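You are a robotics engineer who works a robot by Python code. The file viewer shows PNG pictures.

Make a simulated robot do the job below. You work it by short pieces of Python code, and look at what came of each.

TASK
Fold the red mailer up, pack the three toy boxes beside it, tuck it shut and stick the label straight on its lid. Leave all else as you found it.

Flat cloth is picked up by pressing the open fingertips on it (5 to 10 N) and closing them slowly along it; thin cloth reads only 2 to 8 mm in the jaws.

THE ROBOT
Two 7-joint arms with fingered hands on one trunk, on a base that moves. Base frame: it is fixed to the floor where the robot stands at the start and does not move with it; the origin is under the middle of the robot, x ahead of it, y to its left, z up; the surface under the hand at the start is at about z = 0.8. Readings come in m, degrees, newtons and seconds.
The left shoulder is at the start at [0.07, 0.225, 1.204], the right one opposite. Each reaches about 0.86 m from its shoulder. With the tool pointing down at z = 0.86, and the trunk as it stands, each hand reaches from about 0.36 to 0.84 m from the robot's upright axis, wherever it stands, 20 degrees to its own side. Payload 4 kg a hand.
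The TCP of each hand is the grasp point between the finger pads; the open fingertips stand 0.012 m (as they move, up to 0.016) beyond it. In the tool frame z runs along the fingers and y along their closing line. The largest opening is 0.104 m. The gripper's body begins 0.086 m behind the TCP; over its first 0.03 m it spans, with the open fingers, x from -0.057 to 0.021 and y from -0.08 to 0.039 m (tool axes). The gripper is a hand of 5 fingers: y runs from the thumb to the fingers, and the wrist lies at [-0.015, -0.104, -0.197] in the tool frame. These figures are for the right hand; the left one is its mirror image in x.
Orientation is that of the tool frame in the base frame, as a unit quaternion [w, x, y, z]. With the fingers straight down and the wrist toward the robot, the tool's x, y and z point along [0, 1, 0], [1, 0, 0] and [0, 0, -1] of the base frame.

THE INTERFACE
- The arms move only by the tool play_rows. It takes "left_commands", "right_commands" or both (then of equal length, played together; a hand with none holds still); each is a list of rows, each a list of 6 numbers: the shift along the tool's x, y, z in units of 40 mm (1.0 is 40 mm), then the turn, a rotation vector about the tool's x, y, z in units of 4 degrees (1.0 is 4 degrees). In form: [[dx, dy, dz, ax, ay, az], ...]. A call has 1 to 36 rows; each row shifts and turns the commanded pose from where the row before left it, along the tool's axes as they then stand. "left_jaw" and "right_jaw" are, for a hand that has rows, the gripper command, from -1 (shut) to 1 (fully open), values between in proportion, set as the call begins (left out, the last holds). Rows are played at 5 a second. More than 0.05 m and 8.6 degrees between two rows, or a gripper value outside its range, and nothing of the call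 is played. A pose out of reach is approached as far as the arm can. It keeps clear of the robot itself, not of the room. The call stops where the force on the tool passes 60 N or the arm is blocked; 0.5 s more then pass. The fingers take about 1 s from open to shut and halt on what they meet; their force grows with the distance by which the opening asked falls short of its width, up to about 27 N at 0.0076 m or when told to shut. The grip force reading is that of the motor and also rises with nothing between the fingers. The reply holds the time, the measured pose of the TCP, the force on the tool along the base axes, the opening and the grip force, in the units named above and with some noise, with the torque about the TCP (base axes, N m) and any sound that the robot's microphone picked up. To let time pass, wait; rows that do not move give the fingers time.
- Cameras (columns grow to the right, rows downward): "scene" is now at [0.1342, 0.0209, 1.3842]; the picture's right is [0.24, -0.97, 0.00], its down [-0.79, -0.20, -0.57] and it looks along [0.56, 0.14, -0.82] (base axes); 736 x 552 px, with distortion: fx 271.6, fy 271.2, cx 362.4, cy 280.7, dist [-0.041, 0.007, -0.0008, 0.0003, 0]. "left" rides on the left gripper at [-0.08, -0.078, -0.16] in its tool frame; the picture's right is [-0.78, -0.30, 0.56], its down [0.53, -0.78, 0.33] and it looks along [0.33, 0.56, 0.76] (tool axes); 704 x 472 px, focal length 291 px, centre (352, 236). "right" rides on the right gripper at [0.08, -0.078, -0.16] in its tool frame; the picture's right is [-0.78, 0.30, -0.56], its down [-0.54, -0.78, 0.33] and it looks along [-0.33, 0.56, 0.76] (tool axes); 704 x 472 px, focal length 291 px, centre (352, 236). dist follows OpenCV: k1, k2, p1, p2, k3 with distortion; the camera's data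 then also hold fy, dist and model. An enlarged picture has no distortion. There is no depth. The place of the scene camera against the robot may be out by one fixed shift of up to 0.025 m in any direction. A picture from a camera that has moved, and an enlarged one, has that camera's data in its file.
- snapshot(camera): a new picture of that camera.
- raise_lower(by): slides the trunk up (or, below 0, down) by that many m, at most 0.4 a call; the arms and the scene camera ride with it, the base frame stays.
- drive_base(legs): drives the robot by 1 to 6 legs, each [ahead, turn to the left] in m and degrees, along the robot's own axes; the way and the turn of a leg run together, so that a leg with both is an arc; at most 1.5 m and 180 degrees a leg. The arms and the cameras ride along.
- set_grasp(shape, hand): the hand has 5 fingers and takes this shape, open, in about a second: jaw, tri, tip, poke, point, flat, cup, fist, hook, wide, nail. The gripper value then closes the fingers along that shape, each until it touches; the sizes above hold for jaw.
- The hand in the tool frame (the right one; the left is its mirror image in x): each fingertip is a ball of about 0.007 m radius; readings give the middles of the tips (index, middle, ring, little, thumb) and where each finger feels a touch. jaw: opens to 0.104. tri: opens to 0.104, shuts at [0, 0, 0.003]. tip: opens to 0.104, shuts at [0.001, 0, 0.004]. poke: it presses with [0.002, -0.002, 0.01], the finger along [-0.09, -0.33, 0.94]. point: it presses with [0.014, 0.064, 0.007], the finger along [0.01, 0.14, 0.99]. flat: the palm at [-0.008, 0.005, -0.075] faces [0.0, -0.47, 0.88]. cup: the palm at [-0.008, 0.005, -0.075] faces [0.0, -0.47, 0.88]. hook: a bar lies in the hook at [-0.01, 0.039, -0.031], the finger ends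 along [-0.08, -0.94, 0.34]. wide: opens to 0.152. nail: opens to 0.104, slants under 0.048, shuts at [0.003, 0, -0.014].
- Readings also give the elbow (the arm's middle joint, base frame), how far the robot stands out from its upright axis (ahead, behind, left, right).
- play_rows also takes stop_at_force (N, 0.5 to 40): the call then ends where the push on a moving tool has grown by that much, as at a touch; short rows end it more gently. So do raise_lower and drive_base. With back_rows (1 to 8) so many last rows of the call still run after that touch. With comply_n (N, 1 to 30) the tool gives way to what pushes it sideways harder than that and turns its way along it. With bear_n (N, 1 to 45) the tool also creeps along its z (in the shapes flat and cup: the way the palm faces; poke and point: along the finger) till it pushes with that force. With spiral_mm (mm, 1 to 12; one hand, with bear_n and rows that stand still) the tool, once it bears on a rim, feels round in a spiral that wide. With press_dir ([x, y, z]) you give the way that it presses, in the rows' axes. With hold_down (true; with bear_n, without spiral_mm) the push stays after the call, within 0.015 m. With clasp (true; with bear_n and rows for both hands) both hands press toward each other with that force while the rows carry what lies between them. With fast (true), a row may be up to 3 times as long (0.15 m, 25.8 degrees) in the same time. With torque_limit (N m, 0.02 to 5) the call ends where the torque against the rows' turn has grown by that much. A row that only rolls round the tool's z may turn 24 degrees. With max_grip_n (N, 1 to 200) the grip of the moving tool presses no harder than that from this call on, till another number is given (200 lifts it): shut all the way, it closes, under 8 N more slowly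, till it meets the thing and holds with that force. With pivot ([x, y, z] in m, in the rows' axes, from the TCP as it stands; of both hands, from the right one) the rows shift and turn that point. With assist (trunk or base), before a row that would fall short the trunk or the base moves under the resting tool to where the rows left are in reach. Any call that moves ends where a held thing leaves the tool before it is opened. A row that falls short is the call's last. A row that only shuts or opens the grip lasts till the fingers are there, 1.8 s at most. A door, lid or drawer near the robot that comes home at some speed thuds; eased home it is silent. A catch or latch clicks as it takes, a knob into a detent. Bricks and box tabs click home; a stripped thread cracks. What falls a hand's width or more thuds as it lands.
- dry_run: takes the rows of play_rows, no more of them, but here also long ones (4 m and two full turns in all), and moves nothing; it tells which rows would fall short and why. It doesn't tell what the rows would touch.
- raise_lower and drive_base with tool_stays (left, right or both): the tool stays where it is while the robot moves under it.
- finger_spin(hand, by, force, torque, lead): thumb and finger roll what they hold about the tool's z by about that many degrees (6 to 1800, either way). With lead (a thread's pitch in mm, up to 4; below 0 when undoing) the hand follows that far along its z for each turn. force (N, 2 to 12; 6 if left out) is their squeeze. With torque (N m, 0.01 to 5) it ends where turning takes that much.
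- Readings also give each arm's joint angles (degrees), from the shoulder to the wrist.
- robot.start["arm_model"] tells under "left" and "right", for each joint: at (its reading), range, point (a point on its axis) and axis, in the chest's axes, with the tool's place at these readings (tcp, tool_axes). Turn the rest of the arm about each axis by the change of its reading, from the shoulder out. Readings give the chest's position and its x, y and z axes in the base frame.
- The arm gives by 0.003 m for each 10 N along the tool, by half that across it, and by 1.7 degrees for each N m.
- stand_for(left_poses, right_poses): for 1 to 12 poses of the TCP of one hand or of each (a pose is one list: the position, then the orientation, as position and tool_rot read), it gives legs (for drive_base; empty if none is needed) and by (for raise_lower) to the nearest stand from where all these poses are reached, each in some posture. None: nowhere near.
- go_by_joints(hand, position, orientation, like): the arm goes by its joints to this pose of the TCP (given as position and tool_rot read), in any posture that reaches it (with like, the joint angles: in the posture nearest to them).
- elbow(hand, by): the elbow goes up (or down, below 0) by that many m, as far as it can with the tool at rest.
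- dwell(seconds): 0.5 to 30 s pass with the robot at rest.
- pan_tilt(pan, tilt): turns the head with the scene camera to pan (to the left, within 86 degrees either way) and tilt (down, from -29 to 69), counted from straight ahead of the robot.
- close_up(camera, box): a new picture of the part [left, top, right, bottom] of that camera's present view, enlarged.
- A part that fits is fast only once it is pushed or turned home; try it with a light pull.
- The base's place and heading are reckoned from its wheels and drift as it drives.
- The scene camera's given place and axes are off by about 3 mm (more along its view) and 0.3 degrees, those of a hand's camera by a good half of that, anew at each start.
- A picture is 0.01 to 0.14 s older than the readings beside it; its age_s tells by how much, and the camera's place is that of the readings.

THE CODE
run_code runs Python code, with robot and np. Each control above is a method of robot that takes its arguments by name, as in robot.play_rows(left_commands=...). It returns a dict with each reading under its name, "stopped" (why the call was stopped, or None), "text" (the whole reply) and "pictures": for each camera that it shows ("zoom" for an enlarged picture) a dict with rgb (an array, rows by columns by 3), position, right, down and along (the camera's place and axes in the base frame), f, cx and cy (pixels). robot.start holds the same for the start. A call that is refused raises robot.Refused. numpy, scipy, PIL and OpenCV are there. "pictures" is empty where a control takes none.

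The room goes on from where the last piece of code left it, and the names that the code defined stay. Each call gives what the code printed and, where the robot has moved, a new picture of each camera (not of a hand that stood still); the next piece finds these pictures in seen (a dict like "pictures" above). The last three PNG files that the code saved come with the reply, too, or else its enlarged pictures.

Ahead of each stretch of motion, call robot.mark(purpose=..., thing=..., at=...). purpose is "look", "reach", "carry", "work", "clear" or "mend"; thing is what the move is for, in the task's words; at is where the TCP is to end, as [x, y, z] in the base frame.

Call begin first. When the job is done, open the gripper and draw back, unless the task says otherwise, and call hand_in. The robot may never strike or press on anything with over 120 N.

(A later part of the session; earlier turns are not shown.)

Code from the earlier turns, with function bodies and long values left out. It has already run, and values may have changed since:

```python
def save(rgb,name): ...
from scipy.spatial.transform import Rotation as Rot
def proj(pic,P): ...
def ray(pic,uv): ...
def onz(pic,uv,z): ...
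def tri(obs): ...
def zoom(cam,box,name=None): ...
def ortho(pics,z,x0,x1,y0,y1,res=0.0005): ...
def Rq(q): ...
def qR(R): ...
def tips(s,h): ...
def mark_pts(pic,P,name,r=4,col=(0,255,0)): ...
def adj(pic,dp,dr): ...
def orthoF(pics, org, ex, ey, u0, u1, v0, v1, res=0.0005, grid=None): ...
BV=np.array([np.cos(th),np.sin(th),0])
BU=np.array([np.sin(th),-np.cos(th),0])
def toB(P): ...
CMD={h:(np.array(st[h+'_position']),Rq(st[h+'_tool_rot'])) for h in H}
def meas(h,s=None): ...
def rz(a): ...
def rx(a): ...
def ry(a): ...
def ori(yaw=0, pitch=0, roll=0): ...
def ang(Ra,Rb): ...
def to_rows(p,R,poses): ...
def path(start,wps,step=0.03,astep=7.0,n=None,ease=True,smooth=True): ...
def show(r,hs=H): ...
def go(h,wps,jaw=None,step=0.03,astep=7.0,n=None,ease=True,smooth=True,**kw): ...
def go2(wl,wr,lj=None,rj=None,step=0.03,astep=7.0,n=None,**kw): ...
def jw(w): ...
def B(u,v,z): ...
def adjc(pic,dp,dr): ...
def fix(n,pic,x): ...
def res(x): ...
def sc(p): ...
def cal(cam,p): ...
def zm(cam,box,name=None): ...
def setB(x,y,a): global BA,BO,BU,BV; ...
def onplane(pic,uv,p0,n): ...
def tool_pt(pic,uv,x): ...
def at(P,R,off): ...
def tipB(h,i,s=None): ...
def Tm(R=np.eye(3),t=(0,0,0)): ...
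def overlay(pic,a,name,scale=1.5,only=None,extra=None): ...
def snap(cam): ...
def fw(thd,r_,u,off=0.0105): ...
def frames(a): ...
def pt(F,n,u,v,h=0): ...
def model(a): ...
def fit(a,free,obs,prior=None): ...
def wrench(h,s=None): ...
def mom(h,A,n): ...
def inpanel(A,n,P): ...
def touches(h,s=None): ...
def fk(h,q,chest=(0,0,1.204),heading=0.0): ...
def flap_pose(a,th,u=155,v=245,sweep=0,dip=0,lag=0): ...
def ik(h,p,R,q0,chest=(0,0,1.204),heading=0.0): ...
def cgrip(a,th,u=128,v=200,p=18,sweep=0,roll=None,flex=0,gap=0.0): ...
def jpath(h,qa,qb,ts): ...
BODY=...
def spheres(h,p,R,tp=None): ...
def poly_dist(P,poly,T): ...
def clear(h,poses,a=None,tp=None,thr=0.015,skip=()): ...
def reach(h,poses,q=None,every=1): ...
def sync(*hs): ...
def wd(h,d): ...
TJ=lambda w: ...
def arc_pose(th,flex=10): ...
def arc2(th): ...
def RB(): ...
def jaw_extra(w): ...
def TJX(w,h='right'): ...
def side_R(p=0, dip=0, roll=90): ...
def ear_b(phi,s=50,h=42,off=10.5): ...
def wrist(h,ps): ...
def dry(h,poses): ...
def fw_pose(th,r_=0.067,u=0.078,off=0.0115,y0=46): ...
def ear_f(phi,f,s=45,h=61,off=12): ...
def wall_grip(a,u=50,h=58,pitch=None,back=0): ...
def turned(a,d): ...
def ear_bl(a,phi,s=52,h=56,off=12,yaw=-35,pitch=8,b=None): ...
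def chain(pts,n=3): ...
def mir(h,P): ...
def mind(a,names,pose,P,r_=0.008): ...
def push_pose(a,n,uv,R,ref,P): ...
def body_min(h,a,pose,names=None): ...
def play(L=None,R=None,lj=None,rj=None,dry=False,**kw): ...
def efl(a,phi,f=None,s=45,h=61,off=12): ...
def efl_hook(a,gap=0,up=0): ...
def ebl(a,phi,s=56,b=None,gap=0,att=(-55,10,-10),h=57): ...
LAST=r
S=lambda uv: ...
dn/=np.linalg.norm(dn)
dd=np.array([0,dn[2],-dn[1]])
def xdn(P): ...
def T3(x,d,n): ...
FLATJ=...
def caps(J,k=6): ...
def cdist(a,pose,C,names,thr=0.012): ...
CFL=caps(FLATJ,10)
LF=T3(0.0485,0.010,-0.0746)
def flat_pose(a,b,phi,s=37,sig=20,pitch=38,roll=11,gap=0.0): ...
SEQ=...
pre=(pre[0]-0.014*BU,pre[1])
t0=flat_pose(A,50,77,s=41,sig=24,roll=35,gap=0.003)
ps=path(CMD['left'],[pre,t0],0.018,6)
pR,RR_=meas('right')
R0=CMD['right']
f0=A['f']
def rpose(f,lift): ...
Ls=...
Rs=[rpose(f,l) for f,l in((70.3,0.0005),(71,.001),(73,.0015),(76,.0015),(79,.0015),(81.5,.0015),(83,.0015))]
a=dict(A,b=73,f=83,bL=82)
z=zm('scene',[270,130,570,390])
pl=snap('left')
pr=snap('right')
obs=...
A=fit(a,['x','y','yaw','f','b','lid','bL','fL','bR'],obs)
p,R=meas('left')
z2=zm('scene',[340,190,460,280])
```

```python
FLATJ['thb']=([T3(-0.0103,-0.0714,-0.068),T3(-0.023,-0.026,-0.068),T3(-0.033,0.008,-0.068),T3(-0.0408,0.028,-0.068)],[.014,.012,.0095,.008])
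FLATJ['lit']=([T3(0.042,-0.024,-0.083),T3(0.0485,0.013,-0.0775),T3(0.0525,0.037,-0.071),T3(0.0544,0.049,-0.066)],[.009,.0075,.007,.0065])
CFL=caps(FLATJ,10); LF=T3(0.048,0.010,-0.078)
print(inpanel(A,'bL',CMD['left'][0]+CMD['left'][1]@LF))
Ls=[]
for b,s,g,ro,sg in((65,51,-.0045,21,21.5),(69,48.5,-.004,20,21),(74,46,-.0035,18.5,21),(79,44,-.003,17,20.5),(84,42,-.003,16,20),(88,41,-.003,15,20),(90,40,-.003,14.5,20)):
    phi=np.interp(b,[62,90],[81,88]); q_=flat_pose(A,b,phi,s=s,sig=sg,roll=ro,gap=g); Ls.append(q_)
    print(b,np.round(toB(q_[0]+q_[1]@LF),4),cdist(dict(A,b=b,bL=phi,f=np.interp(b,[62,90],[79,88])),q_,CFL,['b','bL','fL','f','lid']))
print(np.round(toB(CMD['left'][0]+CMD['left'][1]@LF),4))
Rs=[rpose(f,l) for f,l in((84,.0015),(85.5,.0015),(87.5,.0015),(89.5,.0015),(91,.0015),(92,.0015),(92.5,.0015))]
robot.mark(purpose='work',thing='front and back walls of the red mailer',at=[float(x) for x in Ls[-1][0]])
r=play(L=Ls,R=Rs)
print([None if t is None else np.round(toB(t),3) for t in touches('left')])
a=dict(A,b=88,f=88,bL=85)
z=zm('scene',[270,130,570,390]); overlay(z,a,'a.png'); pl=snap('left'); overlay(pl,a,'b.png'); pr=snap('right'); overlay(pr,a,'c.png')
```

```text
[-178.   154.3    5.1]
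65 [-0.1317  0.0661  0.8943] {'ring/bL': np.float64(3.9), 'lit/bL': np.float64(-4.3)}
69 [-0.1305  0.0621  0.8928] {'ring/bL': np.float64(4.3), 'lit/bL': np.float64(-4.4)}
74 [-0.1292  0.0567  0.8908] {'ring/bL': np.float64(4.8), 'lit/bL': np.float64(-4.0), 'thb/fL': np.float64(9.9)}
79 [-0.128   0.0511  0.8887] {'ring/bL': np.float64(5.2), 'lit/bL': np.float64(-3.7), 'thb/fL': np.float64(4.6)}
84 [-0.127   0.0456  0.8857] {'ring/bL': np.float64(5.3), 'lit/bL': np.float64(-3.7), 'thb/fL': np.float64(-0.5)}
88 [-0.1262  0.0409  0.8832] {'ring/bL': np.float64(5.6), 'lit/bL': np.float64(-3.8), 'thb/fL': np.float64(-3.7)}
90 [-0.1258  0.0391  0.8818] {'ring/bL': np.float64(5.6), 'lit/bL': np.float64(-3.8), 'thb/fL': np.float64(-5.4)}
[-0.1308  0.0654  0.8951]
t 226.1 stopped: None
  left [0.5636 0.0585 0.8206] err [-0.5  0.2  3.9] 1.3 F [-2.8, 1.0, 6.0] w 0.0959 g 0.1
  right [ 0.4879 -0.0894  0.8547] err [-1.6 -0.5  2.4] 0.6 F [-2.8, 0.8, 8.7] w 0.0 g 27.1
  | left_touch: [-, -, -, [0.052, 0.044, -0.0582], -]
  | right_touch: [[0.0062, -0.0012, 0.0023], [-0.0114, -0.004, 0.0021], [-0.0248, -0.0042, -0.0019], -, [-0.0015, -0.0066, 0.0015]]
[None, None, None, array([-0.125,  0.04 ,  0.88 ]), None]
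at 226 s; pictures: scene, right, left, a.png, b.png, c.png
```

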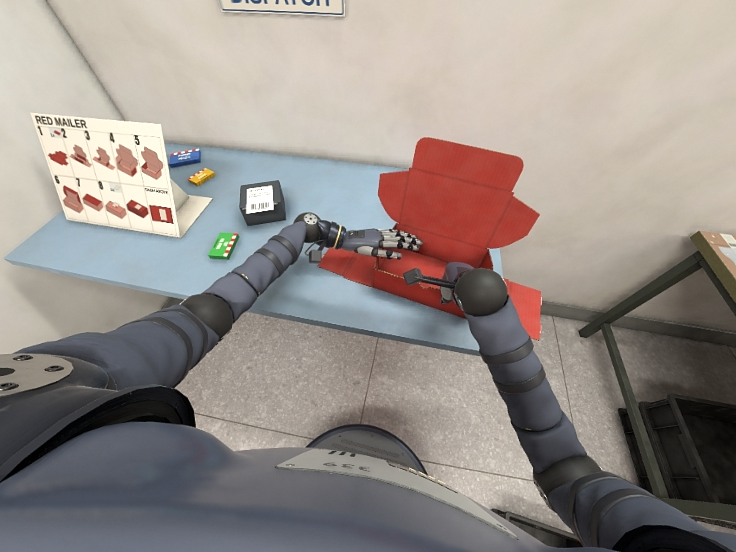

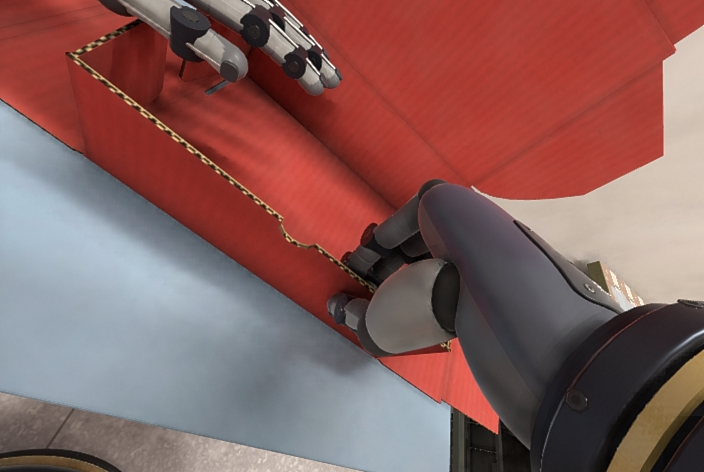

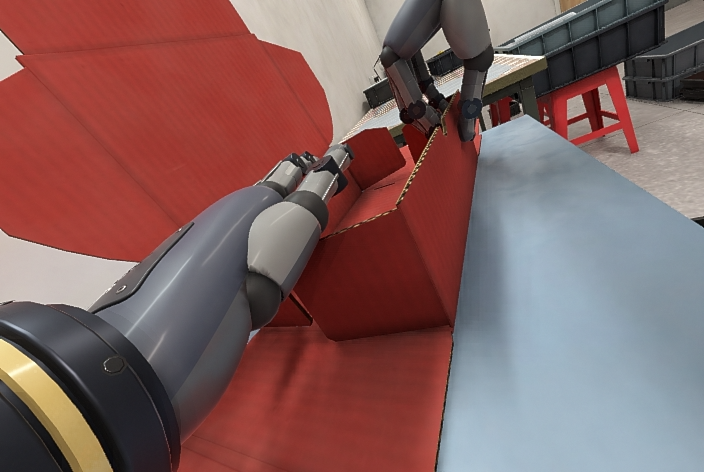

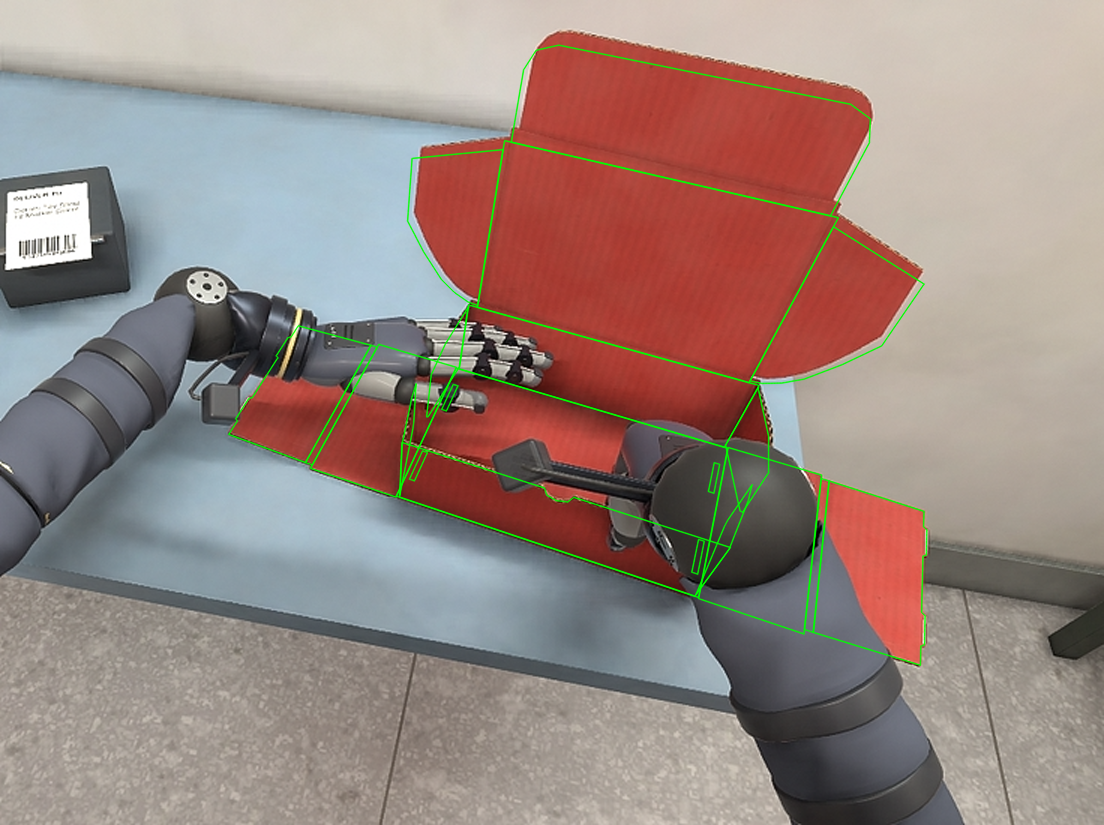

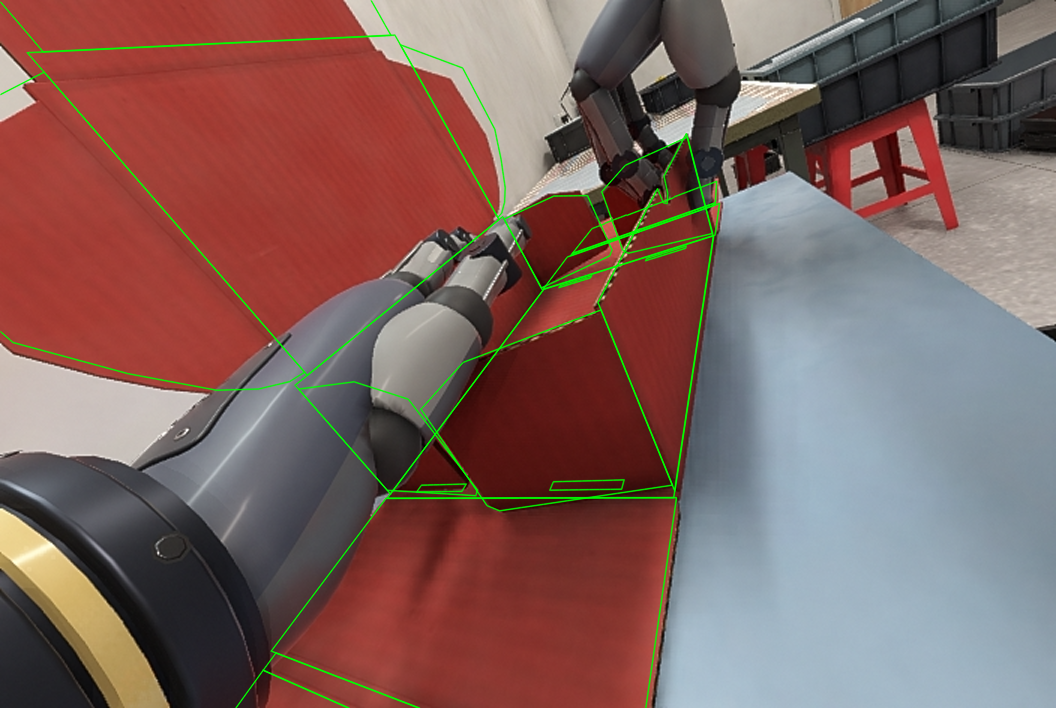

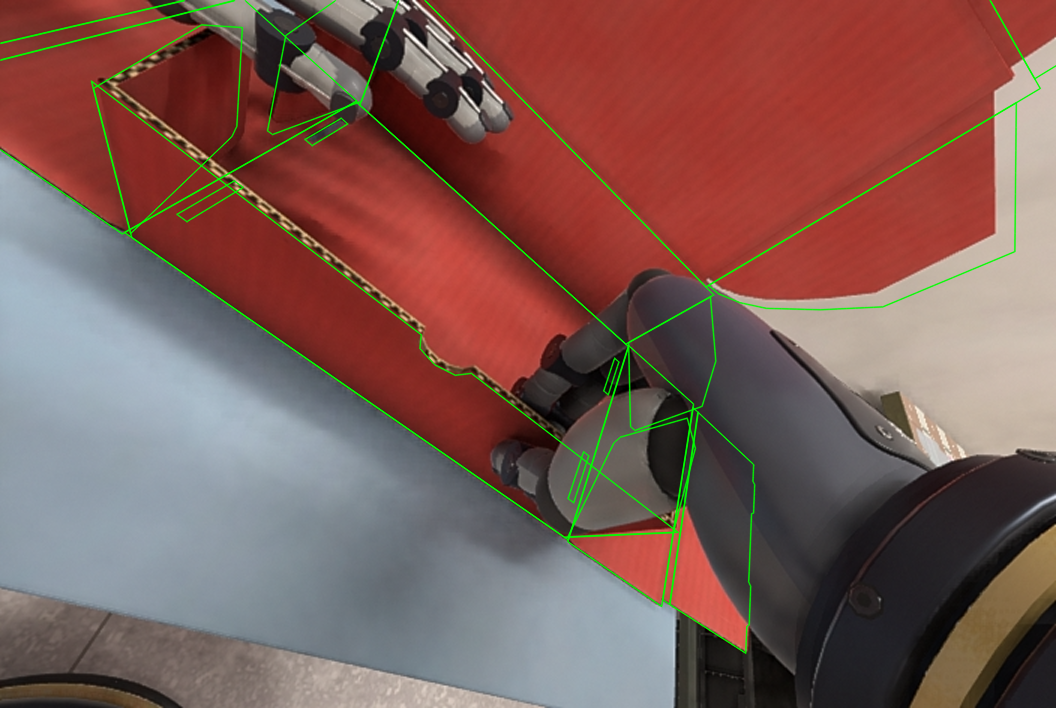

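```python
c=CMD['left']; up=np.array([0,0,1.0])
Ls=[(c[0]+du*BU+dv*BV+dz*up,c[1]) for du,dv,dz in((.001,-.003,-.001),(.003,-.007,-.0035),(.006,-.008,-.0055),(.010,-.008,-.0065),(.014,-.008,-.007),(.016,-.008,-.007),(.016,-.008,-.007),(.016,-.008,-.007))]
robot.mark(purpose='work',thing='left ears of the red mailer',at=[float(x) for x in Ls[-1][0]])
r=play(L=Ls)
print([None if t is None else np.round(toB(t),3) for t in touches('left')],r['left_wrist_torque'],r['left_fingertips'])
a=dict(A,b=90,f=90,bL=100,fL=90)
z=zm('scene',[270,130,570,390]); overlay(z,a,'a.png'); pl=snap('left'); overlay(pl,a,'b.png'); pr=snap('right'); overlay(pr,a,'c.png')
```

```text
t 227.8 stopped: None
  left [0.5528 0.0461 0.8144] err [-1.1  2.5  4.7] 1.2 F [-2.4, 0.7, 9.0] w 0.0959 g 0.0
  right [ 0.4878 -0.0894  0.8547] err [-1.7 -0.5  2.4] 0.6 F [-1.2, -0.4, 8.3] w 0.0 g 27.1
  | left_mean force: [-1.06, 0.53, 8.2]
  | left_touch: [-, -, -, [0.0534, 0.0442, -0.0588], [-0.023, 0.0046, -0.0658]]
  | right_mean force: [-1.89, 0.72, 8.38]
  | right_touch: [[0.0053, -0.0022, 0.0026], [-0.0118, -0.0039, 0.0028], [-0.0248, -0.0048, -0.002], -, [-0.0009, -0.0051, 0.0022]]
[None, None, None, array([-0.112,  0.033,  0.874]), array([-0.119, -0.053,  0.876])] [0.06, -0.49, 0.03] [[-0.0119, 0.0958, -0.0253], [0.0112, 0.1059, -0.0192], [0.0325, 0.0984, -0.0243], [0.0544, 0.075, -0.037], [-0.0394, 0.057, -0.0471]]
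at 228 s; pictures: scene, left, a.png, b.png, c.png
```

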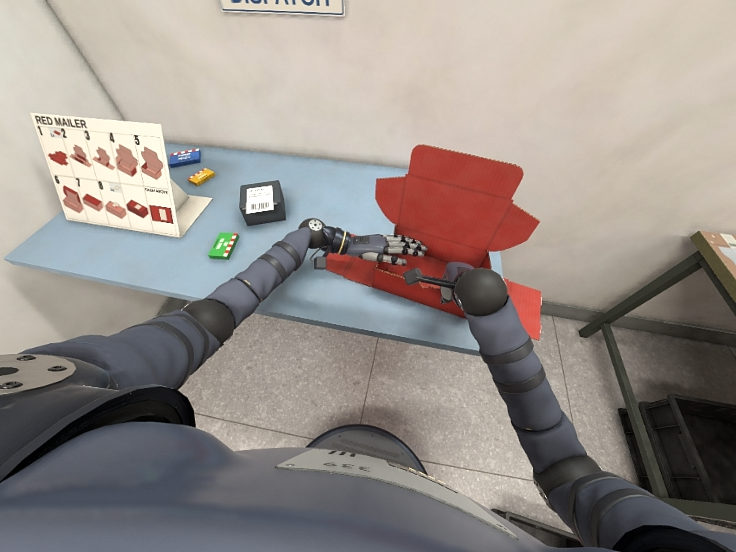

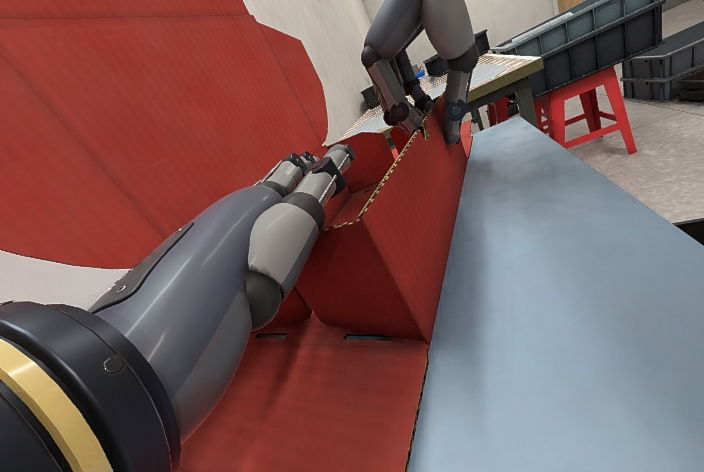

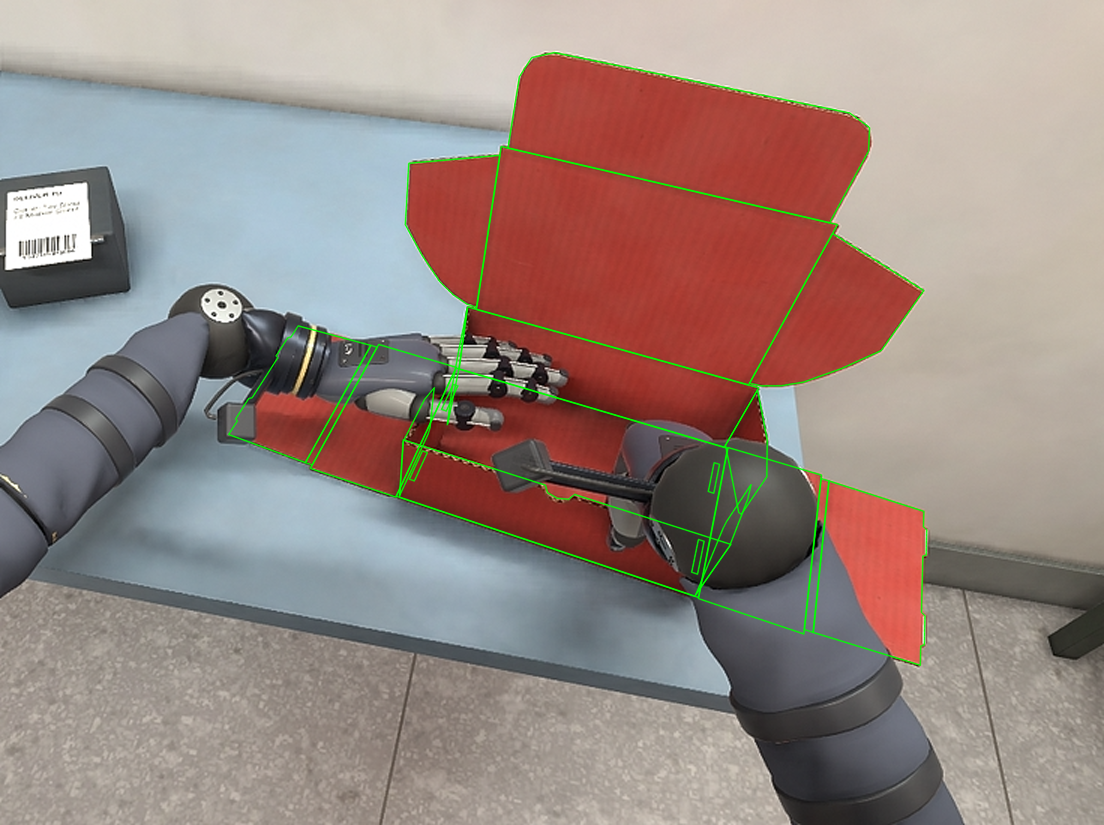

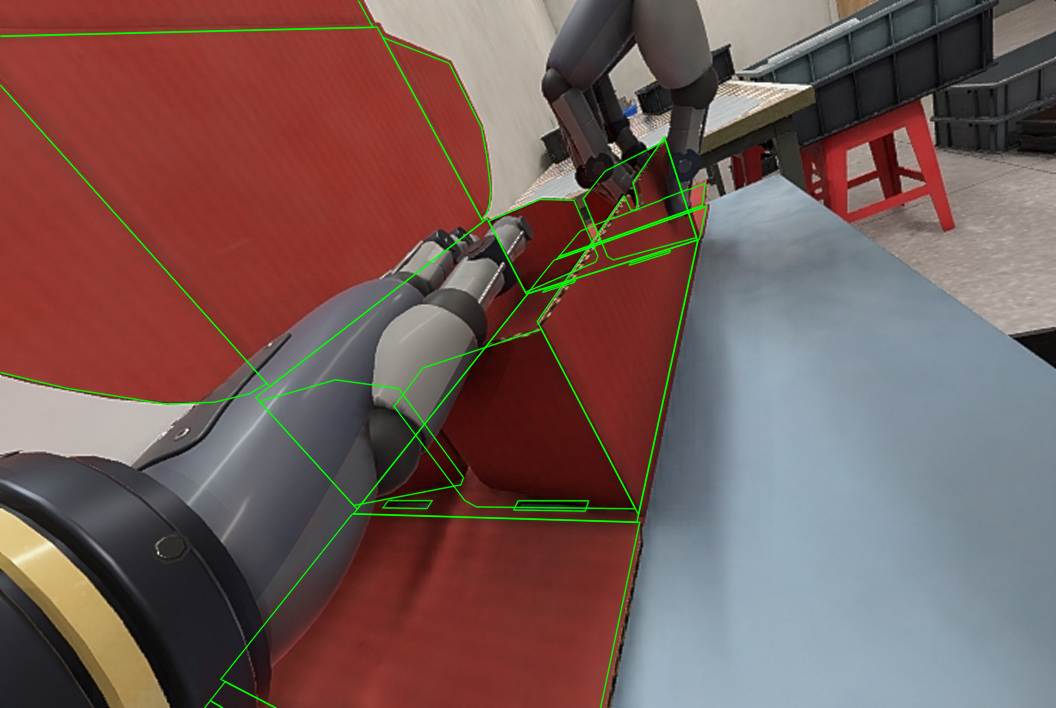

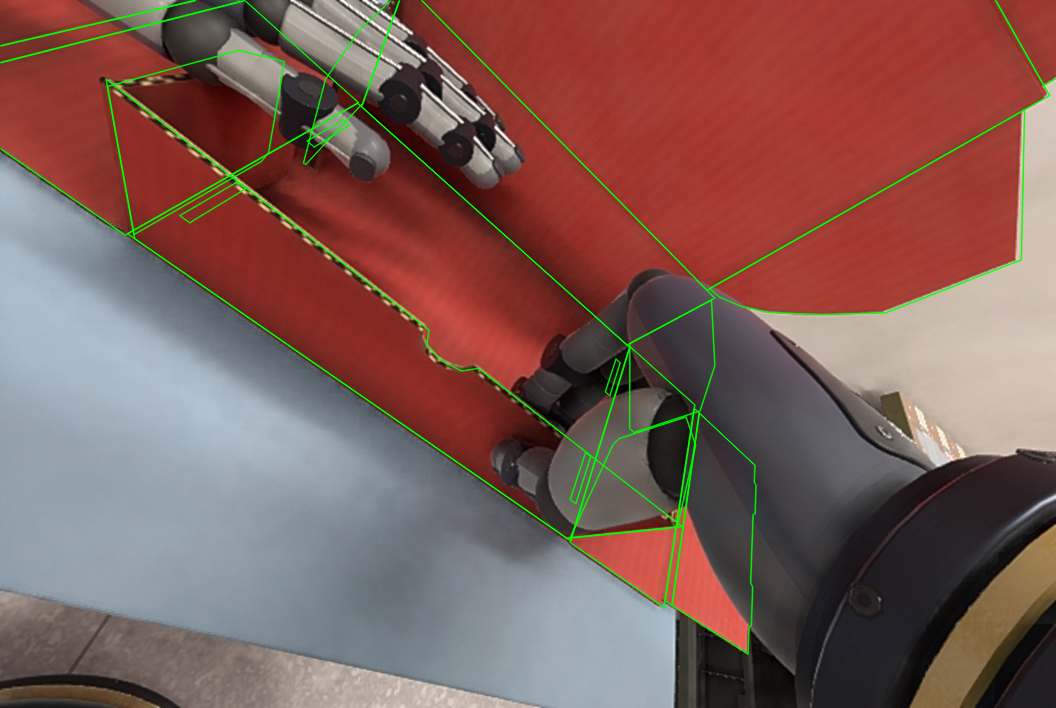

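```python
c=CMD['left']
Ls=[(c[0]+du*BU+dv*BV+dz*up,c[1]) for du,dv,dz in((.002,0,-.0005),(.004,0.0005,-.002),(.005,0.001,-.0035),(.005,0.001,-.0045),(.005,0.001,-.0045),(.005,0.001,-.0045))]
r=play(L=Ls)
print([None if t is None else np.round(toB(t),3) for t in touches('left')],r['left_wrist_torque'],r['left_fingertips'])
A=dict(A,b=90.5,f=90.5,bL=108,fL=108)
z=zm('scene',[270,130,570,390]); overlay(z,A,'a.png'); pl=zm('left',[300,0,540,161]); 
p,R=meas('right'); print(r['right_fingertips'])
overlay(pl,A,'b.png',extra=tips(r,'right'))
```

```text
t 229.6 stopped: None
  left [0.5543 0.0389 0.8135] err [0.2 0.4 8.3] 1.2 F [-1.2, -0.2, 14.7] w 0.0959 g 0.0
  right [ 0.4886 -0.0892  0.8549] err [-0.9 -0.3  2.6] 0.6 F [-0.6, 1.6, 7.5] w 0.0 g 27.3
  | left_mean force: [-1.64, 0.02, 13.65]
  | left_touch: [-, -, -, [0.0536, 0.0453, -0.0589], [-0.0247, 0.0036, -0.0667]]
  | right_mean force: [0.25, 0.5, 7.07]
  | right_touch: [[0.0055, -0.0014, 0.0021], [-0.0108, -0.0034, 0.0016], [-0.026, -0.0049, -0.0027], -, [0.0004, -0.0047, 0.0023]]
[None, None, None, array([-0.104,  0.036,  0.874]), array([-0.113, -0.053,  0.875])] [0.27, -0.44, -0.02] [[-0.0119, 0.0958, -0.0253], [0.0112, 0.1059, -0.0192], [0.0325, 0.0984, -0.0243], [0.0544, 0.0763, -0.0372], [-0.0412, 0.0559, -0.0471]]
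[[0.0054, 0.003, 0.0036], [-0.0119, 0.0009, 0.002], [-0.0266, 0.0007, -0.0012], [-0.0432, 0.0016, -0.0134], [0.0004, -0.0099, 0.0027]]
at 230 s; pictures: scene, left, a.png, b.png
```

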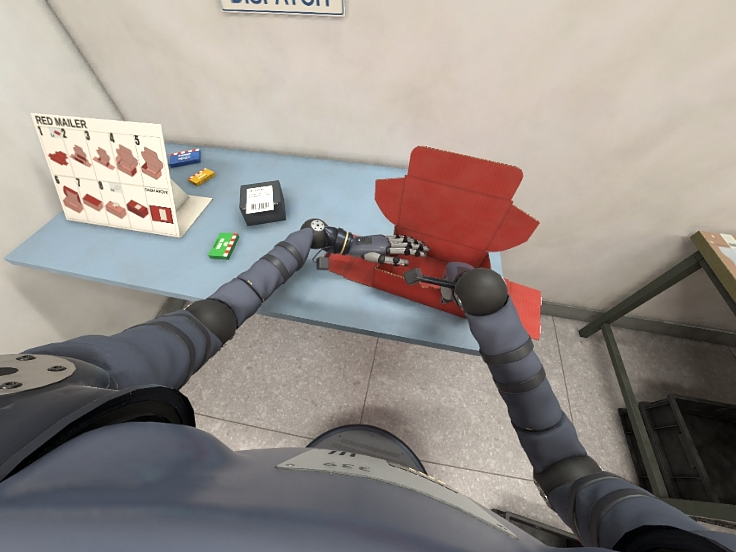

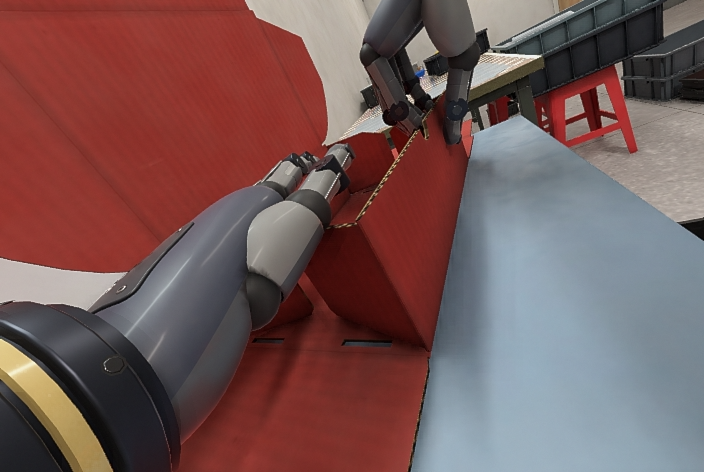

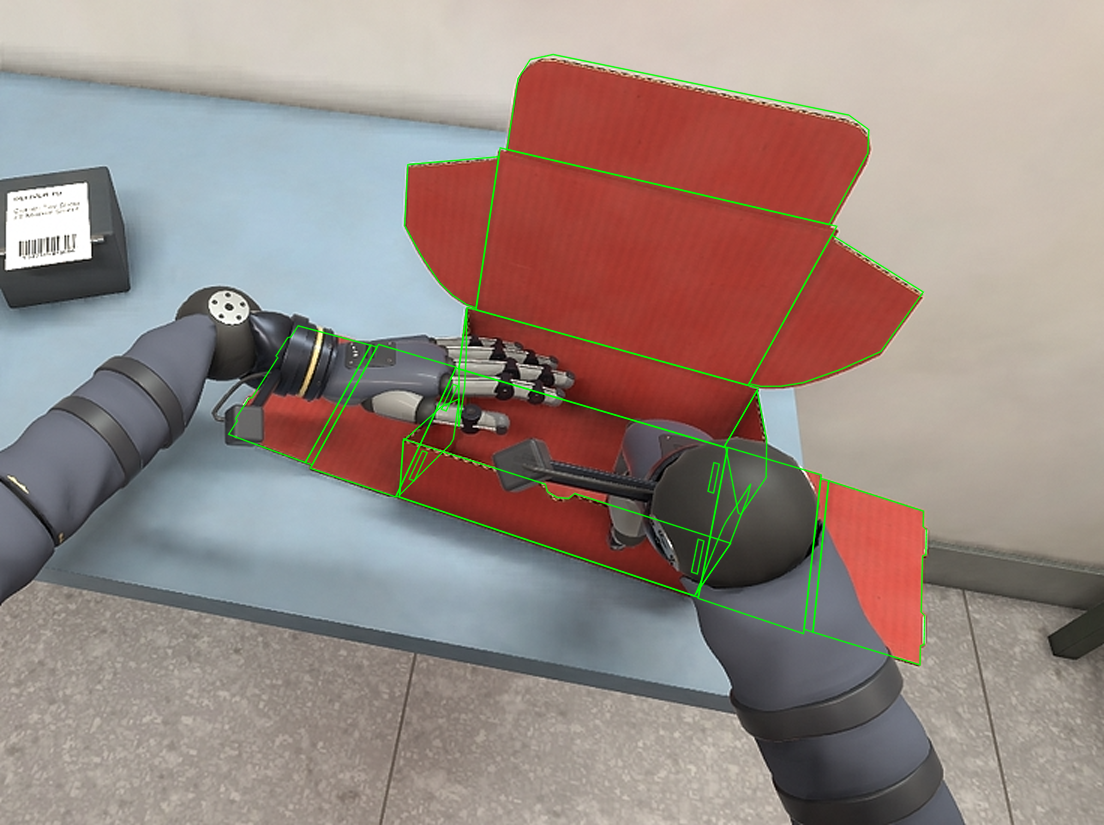

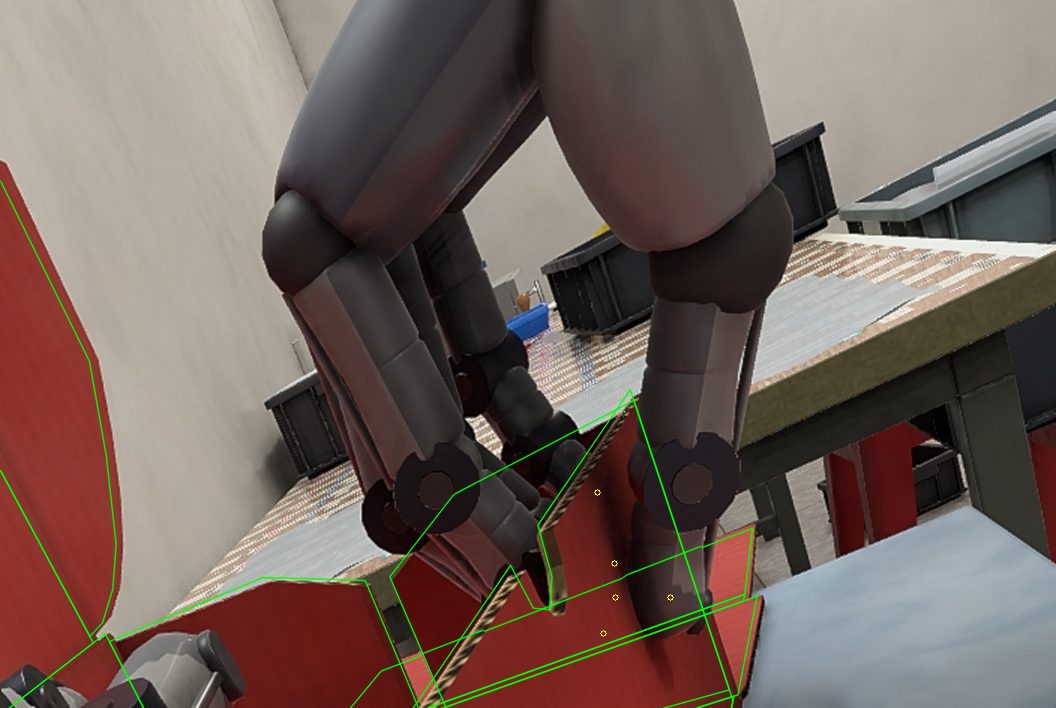

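```python
for nme,a_,x in(('mcp',(310,240),0.008),('pip',(436,488),0.007),('dip',(540,580),0.006),('tmcp',(725,250),0.004),('tip',(692,483),0.002),('ttip',(670,598),0.0)):
    print(nme,np.round(R.T@(onplane(pl,S(a_),p+R@np.array([x,0,0]),R[:,0])-p),4))
print(TJ(0.06),TJ(0.104))
```

```text
mcp [ 0.008   0.0304 -0.0802]
pip [ 0.007   0.024  -0.0337]
dip [ 0.006   0.0113 -0.0105]
tmcp [ 0.004  -0.0322 -0.0501]
tip [ 0.002  -0.0186 -0.0164]
ttip [ 0.     -0.0097  0.0027]
[[0.006, 0.037, 0.003], [-0.011, 0.037, 0.004], [-0.028, 0.038, 0], [-0.043, 0.038, -0.016], [0, -0.038, 0.002]] [[0.006, 0.059, 0.003], [-0.011, 0.059, 0.004], [-0.028, 0.06, 0], [-0.043, 0.06, -0.016], [0, -0.06, 0.002]]
at 230 s; pictures: none, as the robot has not moved
```

```python
def link3(M,T,L,bend=1):
    # planar chain with coupled joints from knuckle M to tip T
    M=np.array(M,float);T=np.array(T,float); D=np.linalg.norm(T[1:]-M[1:])
    def ch(q):
        a=0;P=[np.zeros(2)]
        for l,k in zip(L,(0,1,0.35)):
            a-=q*k*bend; P.append(P[-1]+l*np.array([np.sin(a),np.cos(a)]))
        return np.array(P)
    qs=np.linspace(0.02,1.6,80); q=qs[np.argmin([abs(np.linalg.norm(ch(q)[-1])-D) for q in qs])]; P=ch(q)
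    a=np.arctan2(T[1]-M[1],T[2]-M[2])-np.arctan2(P[-1][0],P[-1][1]); Rm=np.array([[np.cos(a),np.sin(a)],[-np.sin(a),np.cos(a)]])
    P=P@Rm.T*D/np.linalg.norm(P[-1]); t=np.cumsum([0]+list(L))/sum(L)
    return [np.r_[M[0]+(T[0]-M[0])*tt,M[1:]+pp] for tt,pp in zip(t,P)]
def JAW(w,h='right'):
    T=np.array(TJ(w)); J={}
    for nme,M,L,t in(('idx',(0.008,0.030,-0.080),(.047,.0265,.0155),T[0]),('mid',(-0.010,0.033,-0.078),(.05,.028,.0155),T[1]),('ring',(-0.026,0.028,-0.079),(.047,.0265,.0155),T[2]),('lit',(-0.042,0.018,-0.084),(.038,.024,.014),T[3])):
        J[nme]=(link3(M,t,L),[.010,.0085,.0075,.007])
    k=w/0.104
    J['thb']=([np.array([0.008,-0.031,-0.0935]),np.array([0.004,-0.032-0.023*k,-0.050-0.005*k]),np.array([0.002,-0.018-0.042*k,-0.017-0.002*k]),T[4]],[.018,.013,.0095,.008])
    if h=='left': J={n:([p_*np.array([-1,1,1]) for p_ in P],r_) for n,(P,r_) in J.items()}
    return J
def hand_caps(w,h='right',k=4):
    s=np.array([1,1,1]) if h=='right' else np.array([-1,1,1])
    return caps(JAW(w,h),k)+[(n,np.array(c)*s,r_) for n,(c,r_) in BODY.items() if n not in('thb','kn1','kn2','kn3')]
def tdist(pose,C):
    o=[]
    for n,c,r_ in C:
        c=pose[0]+pose[1]@c; dx=max(0.394-0.03*c[1]-c[0],0); dy=max(-0.258+0.0235*(c[0]-0.4)-c[1],0); o.append((np.sqrt(dx*dx+dy*dy+max(c[2]-0.8006,0)**2)-r_,n))
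    d,n=min(o); return round(d*1000),n
def under(a,n,uv,R,ref,C,names,start=60):
    F=frames(a); PP=model(a)[0]
    def dmin(off):
        ps=at(pt(F,n,uv[0],uv[1],-off),R,ref); return min(poly_dist(ps[0]+R@c,PP[m],F[m])-r_ for _,c,r_ in C for m in names),ps
    off=start
    for _ in range(30):
        d,ps=dmin(off)
        if d<0.0016: break
        off-=max((d-0.0014)*1000,0.3)
    return ps,off
W1=0.064; CJ=hand_caps(W1); IDX=np.array(TJ(W1)[0]); MIDT=np.array(TJ(W1)[1])
RP=[]
for th,yw,pi,r_,v in((0,28,64,132,-50),(10,32,60,134,-46),(20,38,56,135,-41),(30,45,52,136,-36),(45,57,48,137,-28),(60,69,45,137,-21),(75,78,44,138,-16),(88,82,44,138,-14)):
    a=dict(A,oR=th); ps,off=under(a,'iR',(126+r_,v),ori(yw,pi),IDX,CJ,['iR','oR']); RP.append(ps); w=wrist('right',ps)
    print(th,round(off,1),np.round(ps[0],3),np.round(w,3),round(np.linalg.norm(w-[0.07,-0.225,1.204]),3),cdist(a,ps,CJ,['iR','oR','f','lid','dR','b']),tdist(ps,CJ))
pre=(RP[0][0]+np.array([-0.035,-0.045,-0.008]),RP[0][1])
c=CMD['right']
way=[(c[0]+np.array([0,0,0.045]),c[1]),(np.array([0.45,-0.20,0.915]),ori(3,18)),(np.array([0.40,-0.345,0.83]),ori(18,48)),(pre[0]+np.array([-0.018,-0.02,0.015]),ori(26,62)),pre]
ps=path(c,way,0.035,7.5); print(len(ps))
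for q_ in ps: print(np.round(q_[0],3),cdist(A,q_,CJ,['iR','oR','f','fR','bR','base']),tdist(q_,CJ))
full=ps+path(pre,RP,0.04,8); print(len(full),dry('right',full[:36])); q=reach('right',full,every=3)
```

```text
0 46.2 [ 0.471 -0.313  0.723] [ 0.281 -0.431  0.716] 0.57 {'idx/iR': np.float64(7.3), 'mid/iR': np.float64(1.4), 'ring/iR': np.float64(8.8)} (35, 'idx')
10 42.1 [ 0.473 -0.323  0.753] [ 0.292 -0.453  0.761] 0.546 {'idx/iR': np.float64(4.6), 'mid/iR': np.float64(1.4)} (43, 'idx')
20 35.9 [ 0.478 -0.326  0.785] [ 0.313 -0.474  0.809] 0.527 {'idx/iR': np.float64(1.4), 'mid/iR': np.float64(2.3)} (46, 'idx')
30 30.7 [ 0.485 -0.324  0.816] [ 0.34  -0.49   0.855] 0.515 {'idx/iR': np.float64(1.5), 'mid/iR': np.float64(4.2)} (56, 'idx')
45 20.6 [ 0.5   -0.308  0.858] [ 0.395 -0.497  0.913] 0.514 {'idx/iR': np.float64(1.4), 'mid/iR': np.float64(2.4), 'ring/iR': np.float64(12.0)} (70, 'thb')
60 15.6 [ 0.516 -0.283  0.888] [ 0.454 -0.487  0.954] 0.528 {'idx/iR': np.float64(2.8), 'mid/iR': np.float64(1.4), 'ring/iR': np.float64(7.5)} (70, 'thb')
75 13.4 [ 0.531 -0.251  0.908] [ 0.501 -0.461  0.977] 0.542 {'idx/iR': np.float64(3.4), 'mid/iR': np.float64(1.4), 'ring/iR': np.float64(5.6)} (73, 'thb')
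88 12.1 [ 0.539 -0.22   0.916] [ 0.525 -0.432  0.985] 0.545 {'idx/iR': np.float64(2.1), 'mid/iR': np.float64(1.4), 'ring/iR': np.float64(3.3)} (78, 'thb')
16
[ 0.489 -0.089  0.871] {} (59, 'thb')
[ 0.489 -0.089  0.896] {} (84, 'thb')
[ 0.485 -0.102  0.905] {} (90, 'thb')
[ 0.473 -0.135  0.911] {} (93, 'thb')
[ 0.459 -0.175  0.914] {} (94, 'thb')
[ 0.447 -0.208  0.915] {} (91, 'thb')
[ 0.435 -0.239  0.908] {} (80, 'thb')
[ 0.423 -0.27   0.894] {} (66, 'thb')
[ 0.412 -0.299  0.875] {} (64, 'thb')
[ 0.404 -0.325  0.854] {} (74, 'thb')
[ 0.4   -0.344  0.832] {} (85, 'idx')
[ 0.402 -0.358  0.805] {} (85, 'idx')
[ 0.407 -0.37   0.77 ] {} (91, 'idx')
[ 0.415 -0.377  0.738] {} (98, 'idx')
[ 0.426 -0.371  0.721] {} (92, 'idx')
[ 0.436 -0.358  0.715] {} (79, 'idx')
27 every row is in reach
0:0/0[ 15   6 -29 118  -8 -94  30]
3:0/0[  8   9 -21 131  -6 -91  22]
6:0/0[-18  25   1 140  13 -57  14]
9:0/0[-44  43  11 121  13   3  26]
12:0/0[-29  43  -3  85   8  45  29]
15:0/0[ -9  35 -14  55   1  67  31]
18:0/0[ -9  40 -17  69   0  53  35]
21:0/0[  3  59 -26  80 -14  50  61]
24:0/0[ 32  55 -42  73 -31  67  80]
26:0/0[ 42  50 -50  69 -33  70  82]
at 230 s; pictures: scene
```

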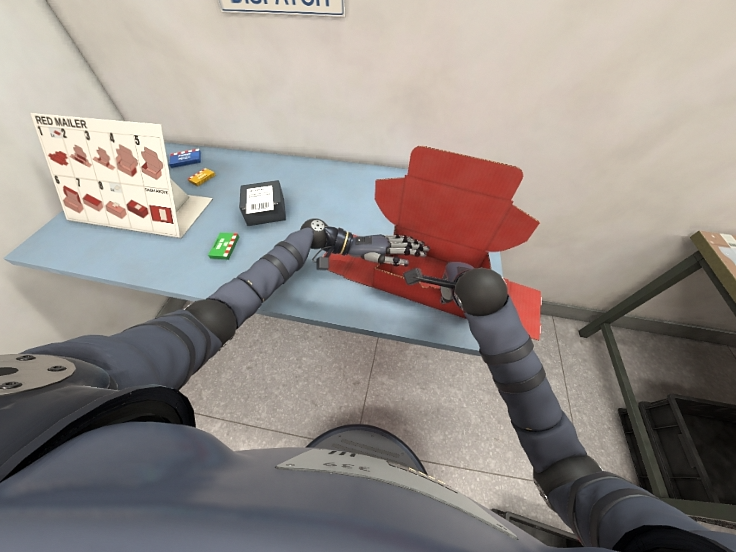

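```python
pre=(RP[0][0]+np.array([-0.022,-0.026,-0.010]),RP[0][1])
way=[(c[0]+np.array([0,0,0.04]),c[1]),(np.array([0.455,-0.20,0.905]),ori(3,18)),(np.array([0.405,-0.335,0.825]),ori(18,48)),(pre[0]+np.array([-0.026,-0.022,0.012]),ori(26,62)),pre]
ps=[(c[0]+np.array([0,0,0.003]),c[1])]+path((c[0]+np.array([0,0,0.003]),c[1]),way,0.035,7.5)
print([cdist(A,q_,CJ,['iR','oR','f','fR','bR','base']) for q_ in ps])
robot.mark(purpose='reach',thing='right side wall of the red mailer',at=[float(x) for x in pre[0]])
r=play(R=ps,rj=jw(W1))
z=zm('scene',[270,130,570,390]); overlay(z,A,'a.png'); pl=snap('left'); overlay(pl,A,'b.png'); pr=snap('right'); overlay(pr,A,'c.png')
```

```text
[{}, {}, {}, {}, {}, {}, {}, {}, {}, {}, {}, {}, {}, {}, {}, {}]
t 233.2 stopped: None
  left [0.555  0.0389 0.8131] err [0.9 0.4 7.9] 1.3 F [-2.2, 1.2, 12.9] w 0.0959 g 0.1
  right [ 0.4487 -0.3402  0.709 ] err [-0.1 -1.4 -4.1] 0.3 F [0.4, -1.3, -0.2] w 0.0636 g 0.1
  | left_touch: [-, -, -, [0.0539, 0.0441, -0.0601], [-0.0228, 0.0045, -0.0658]]
at 233 s; pictures: scene, right, a.png, b.png, c.png
```

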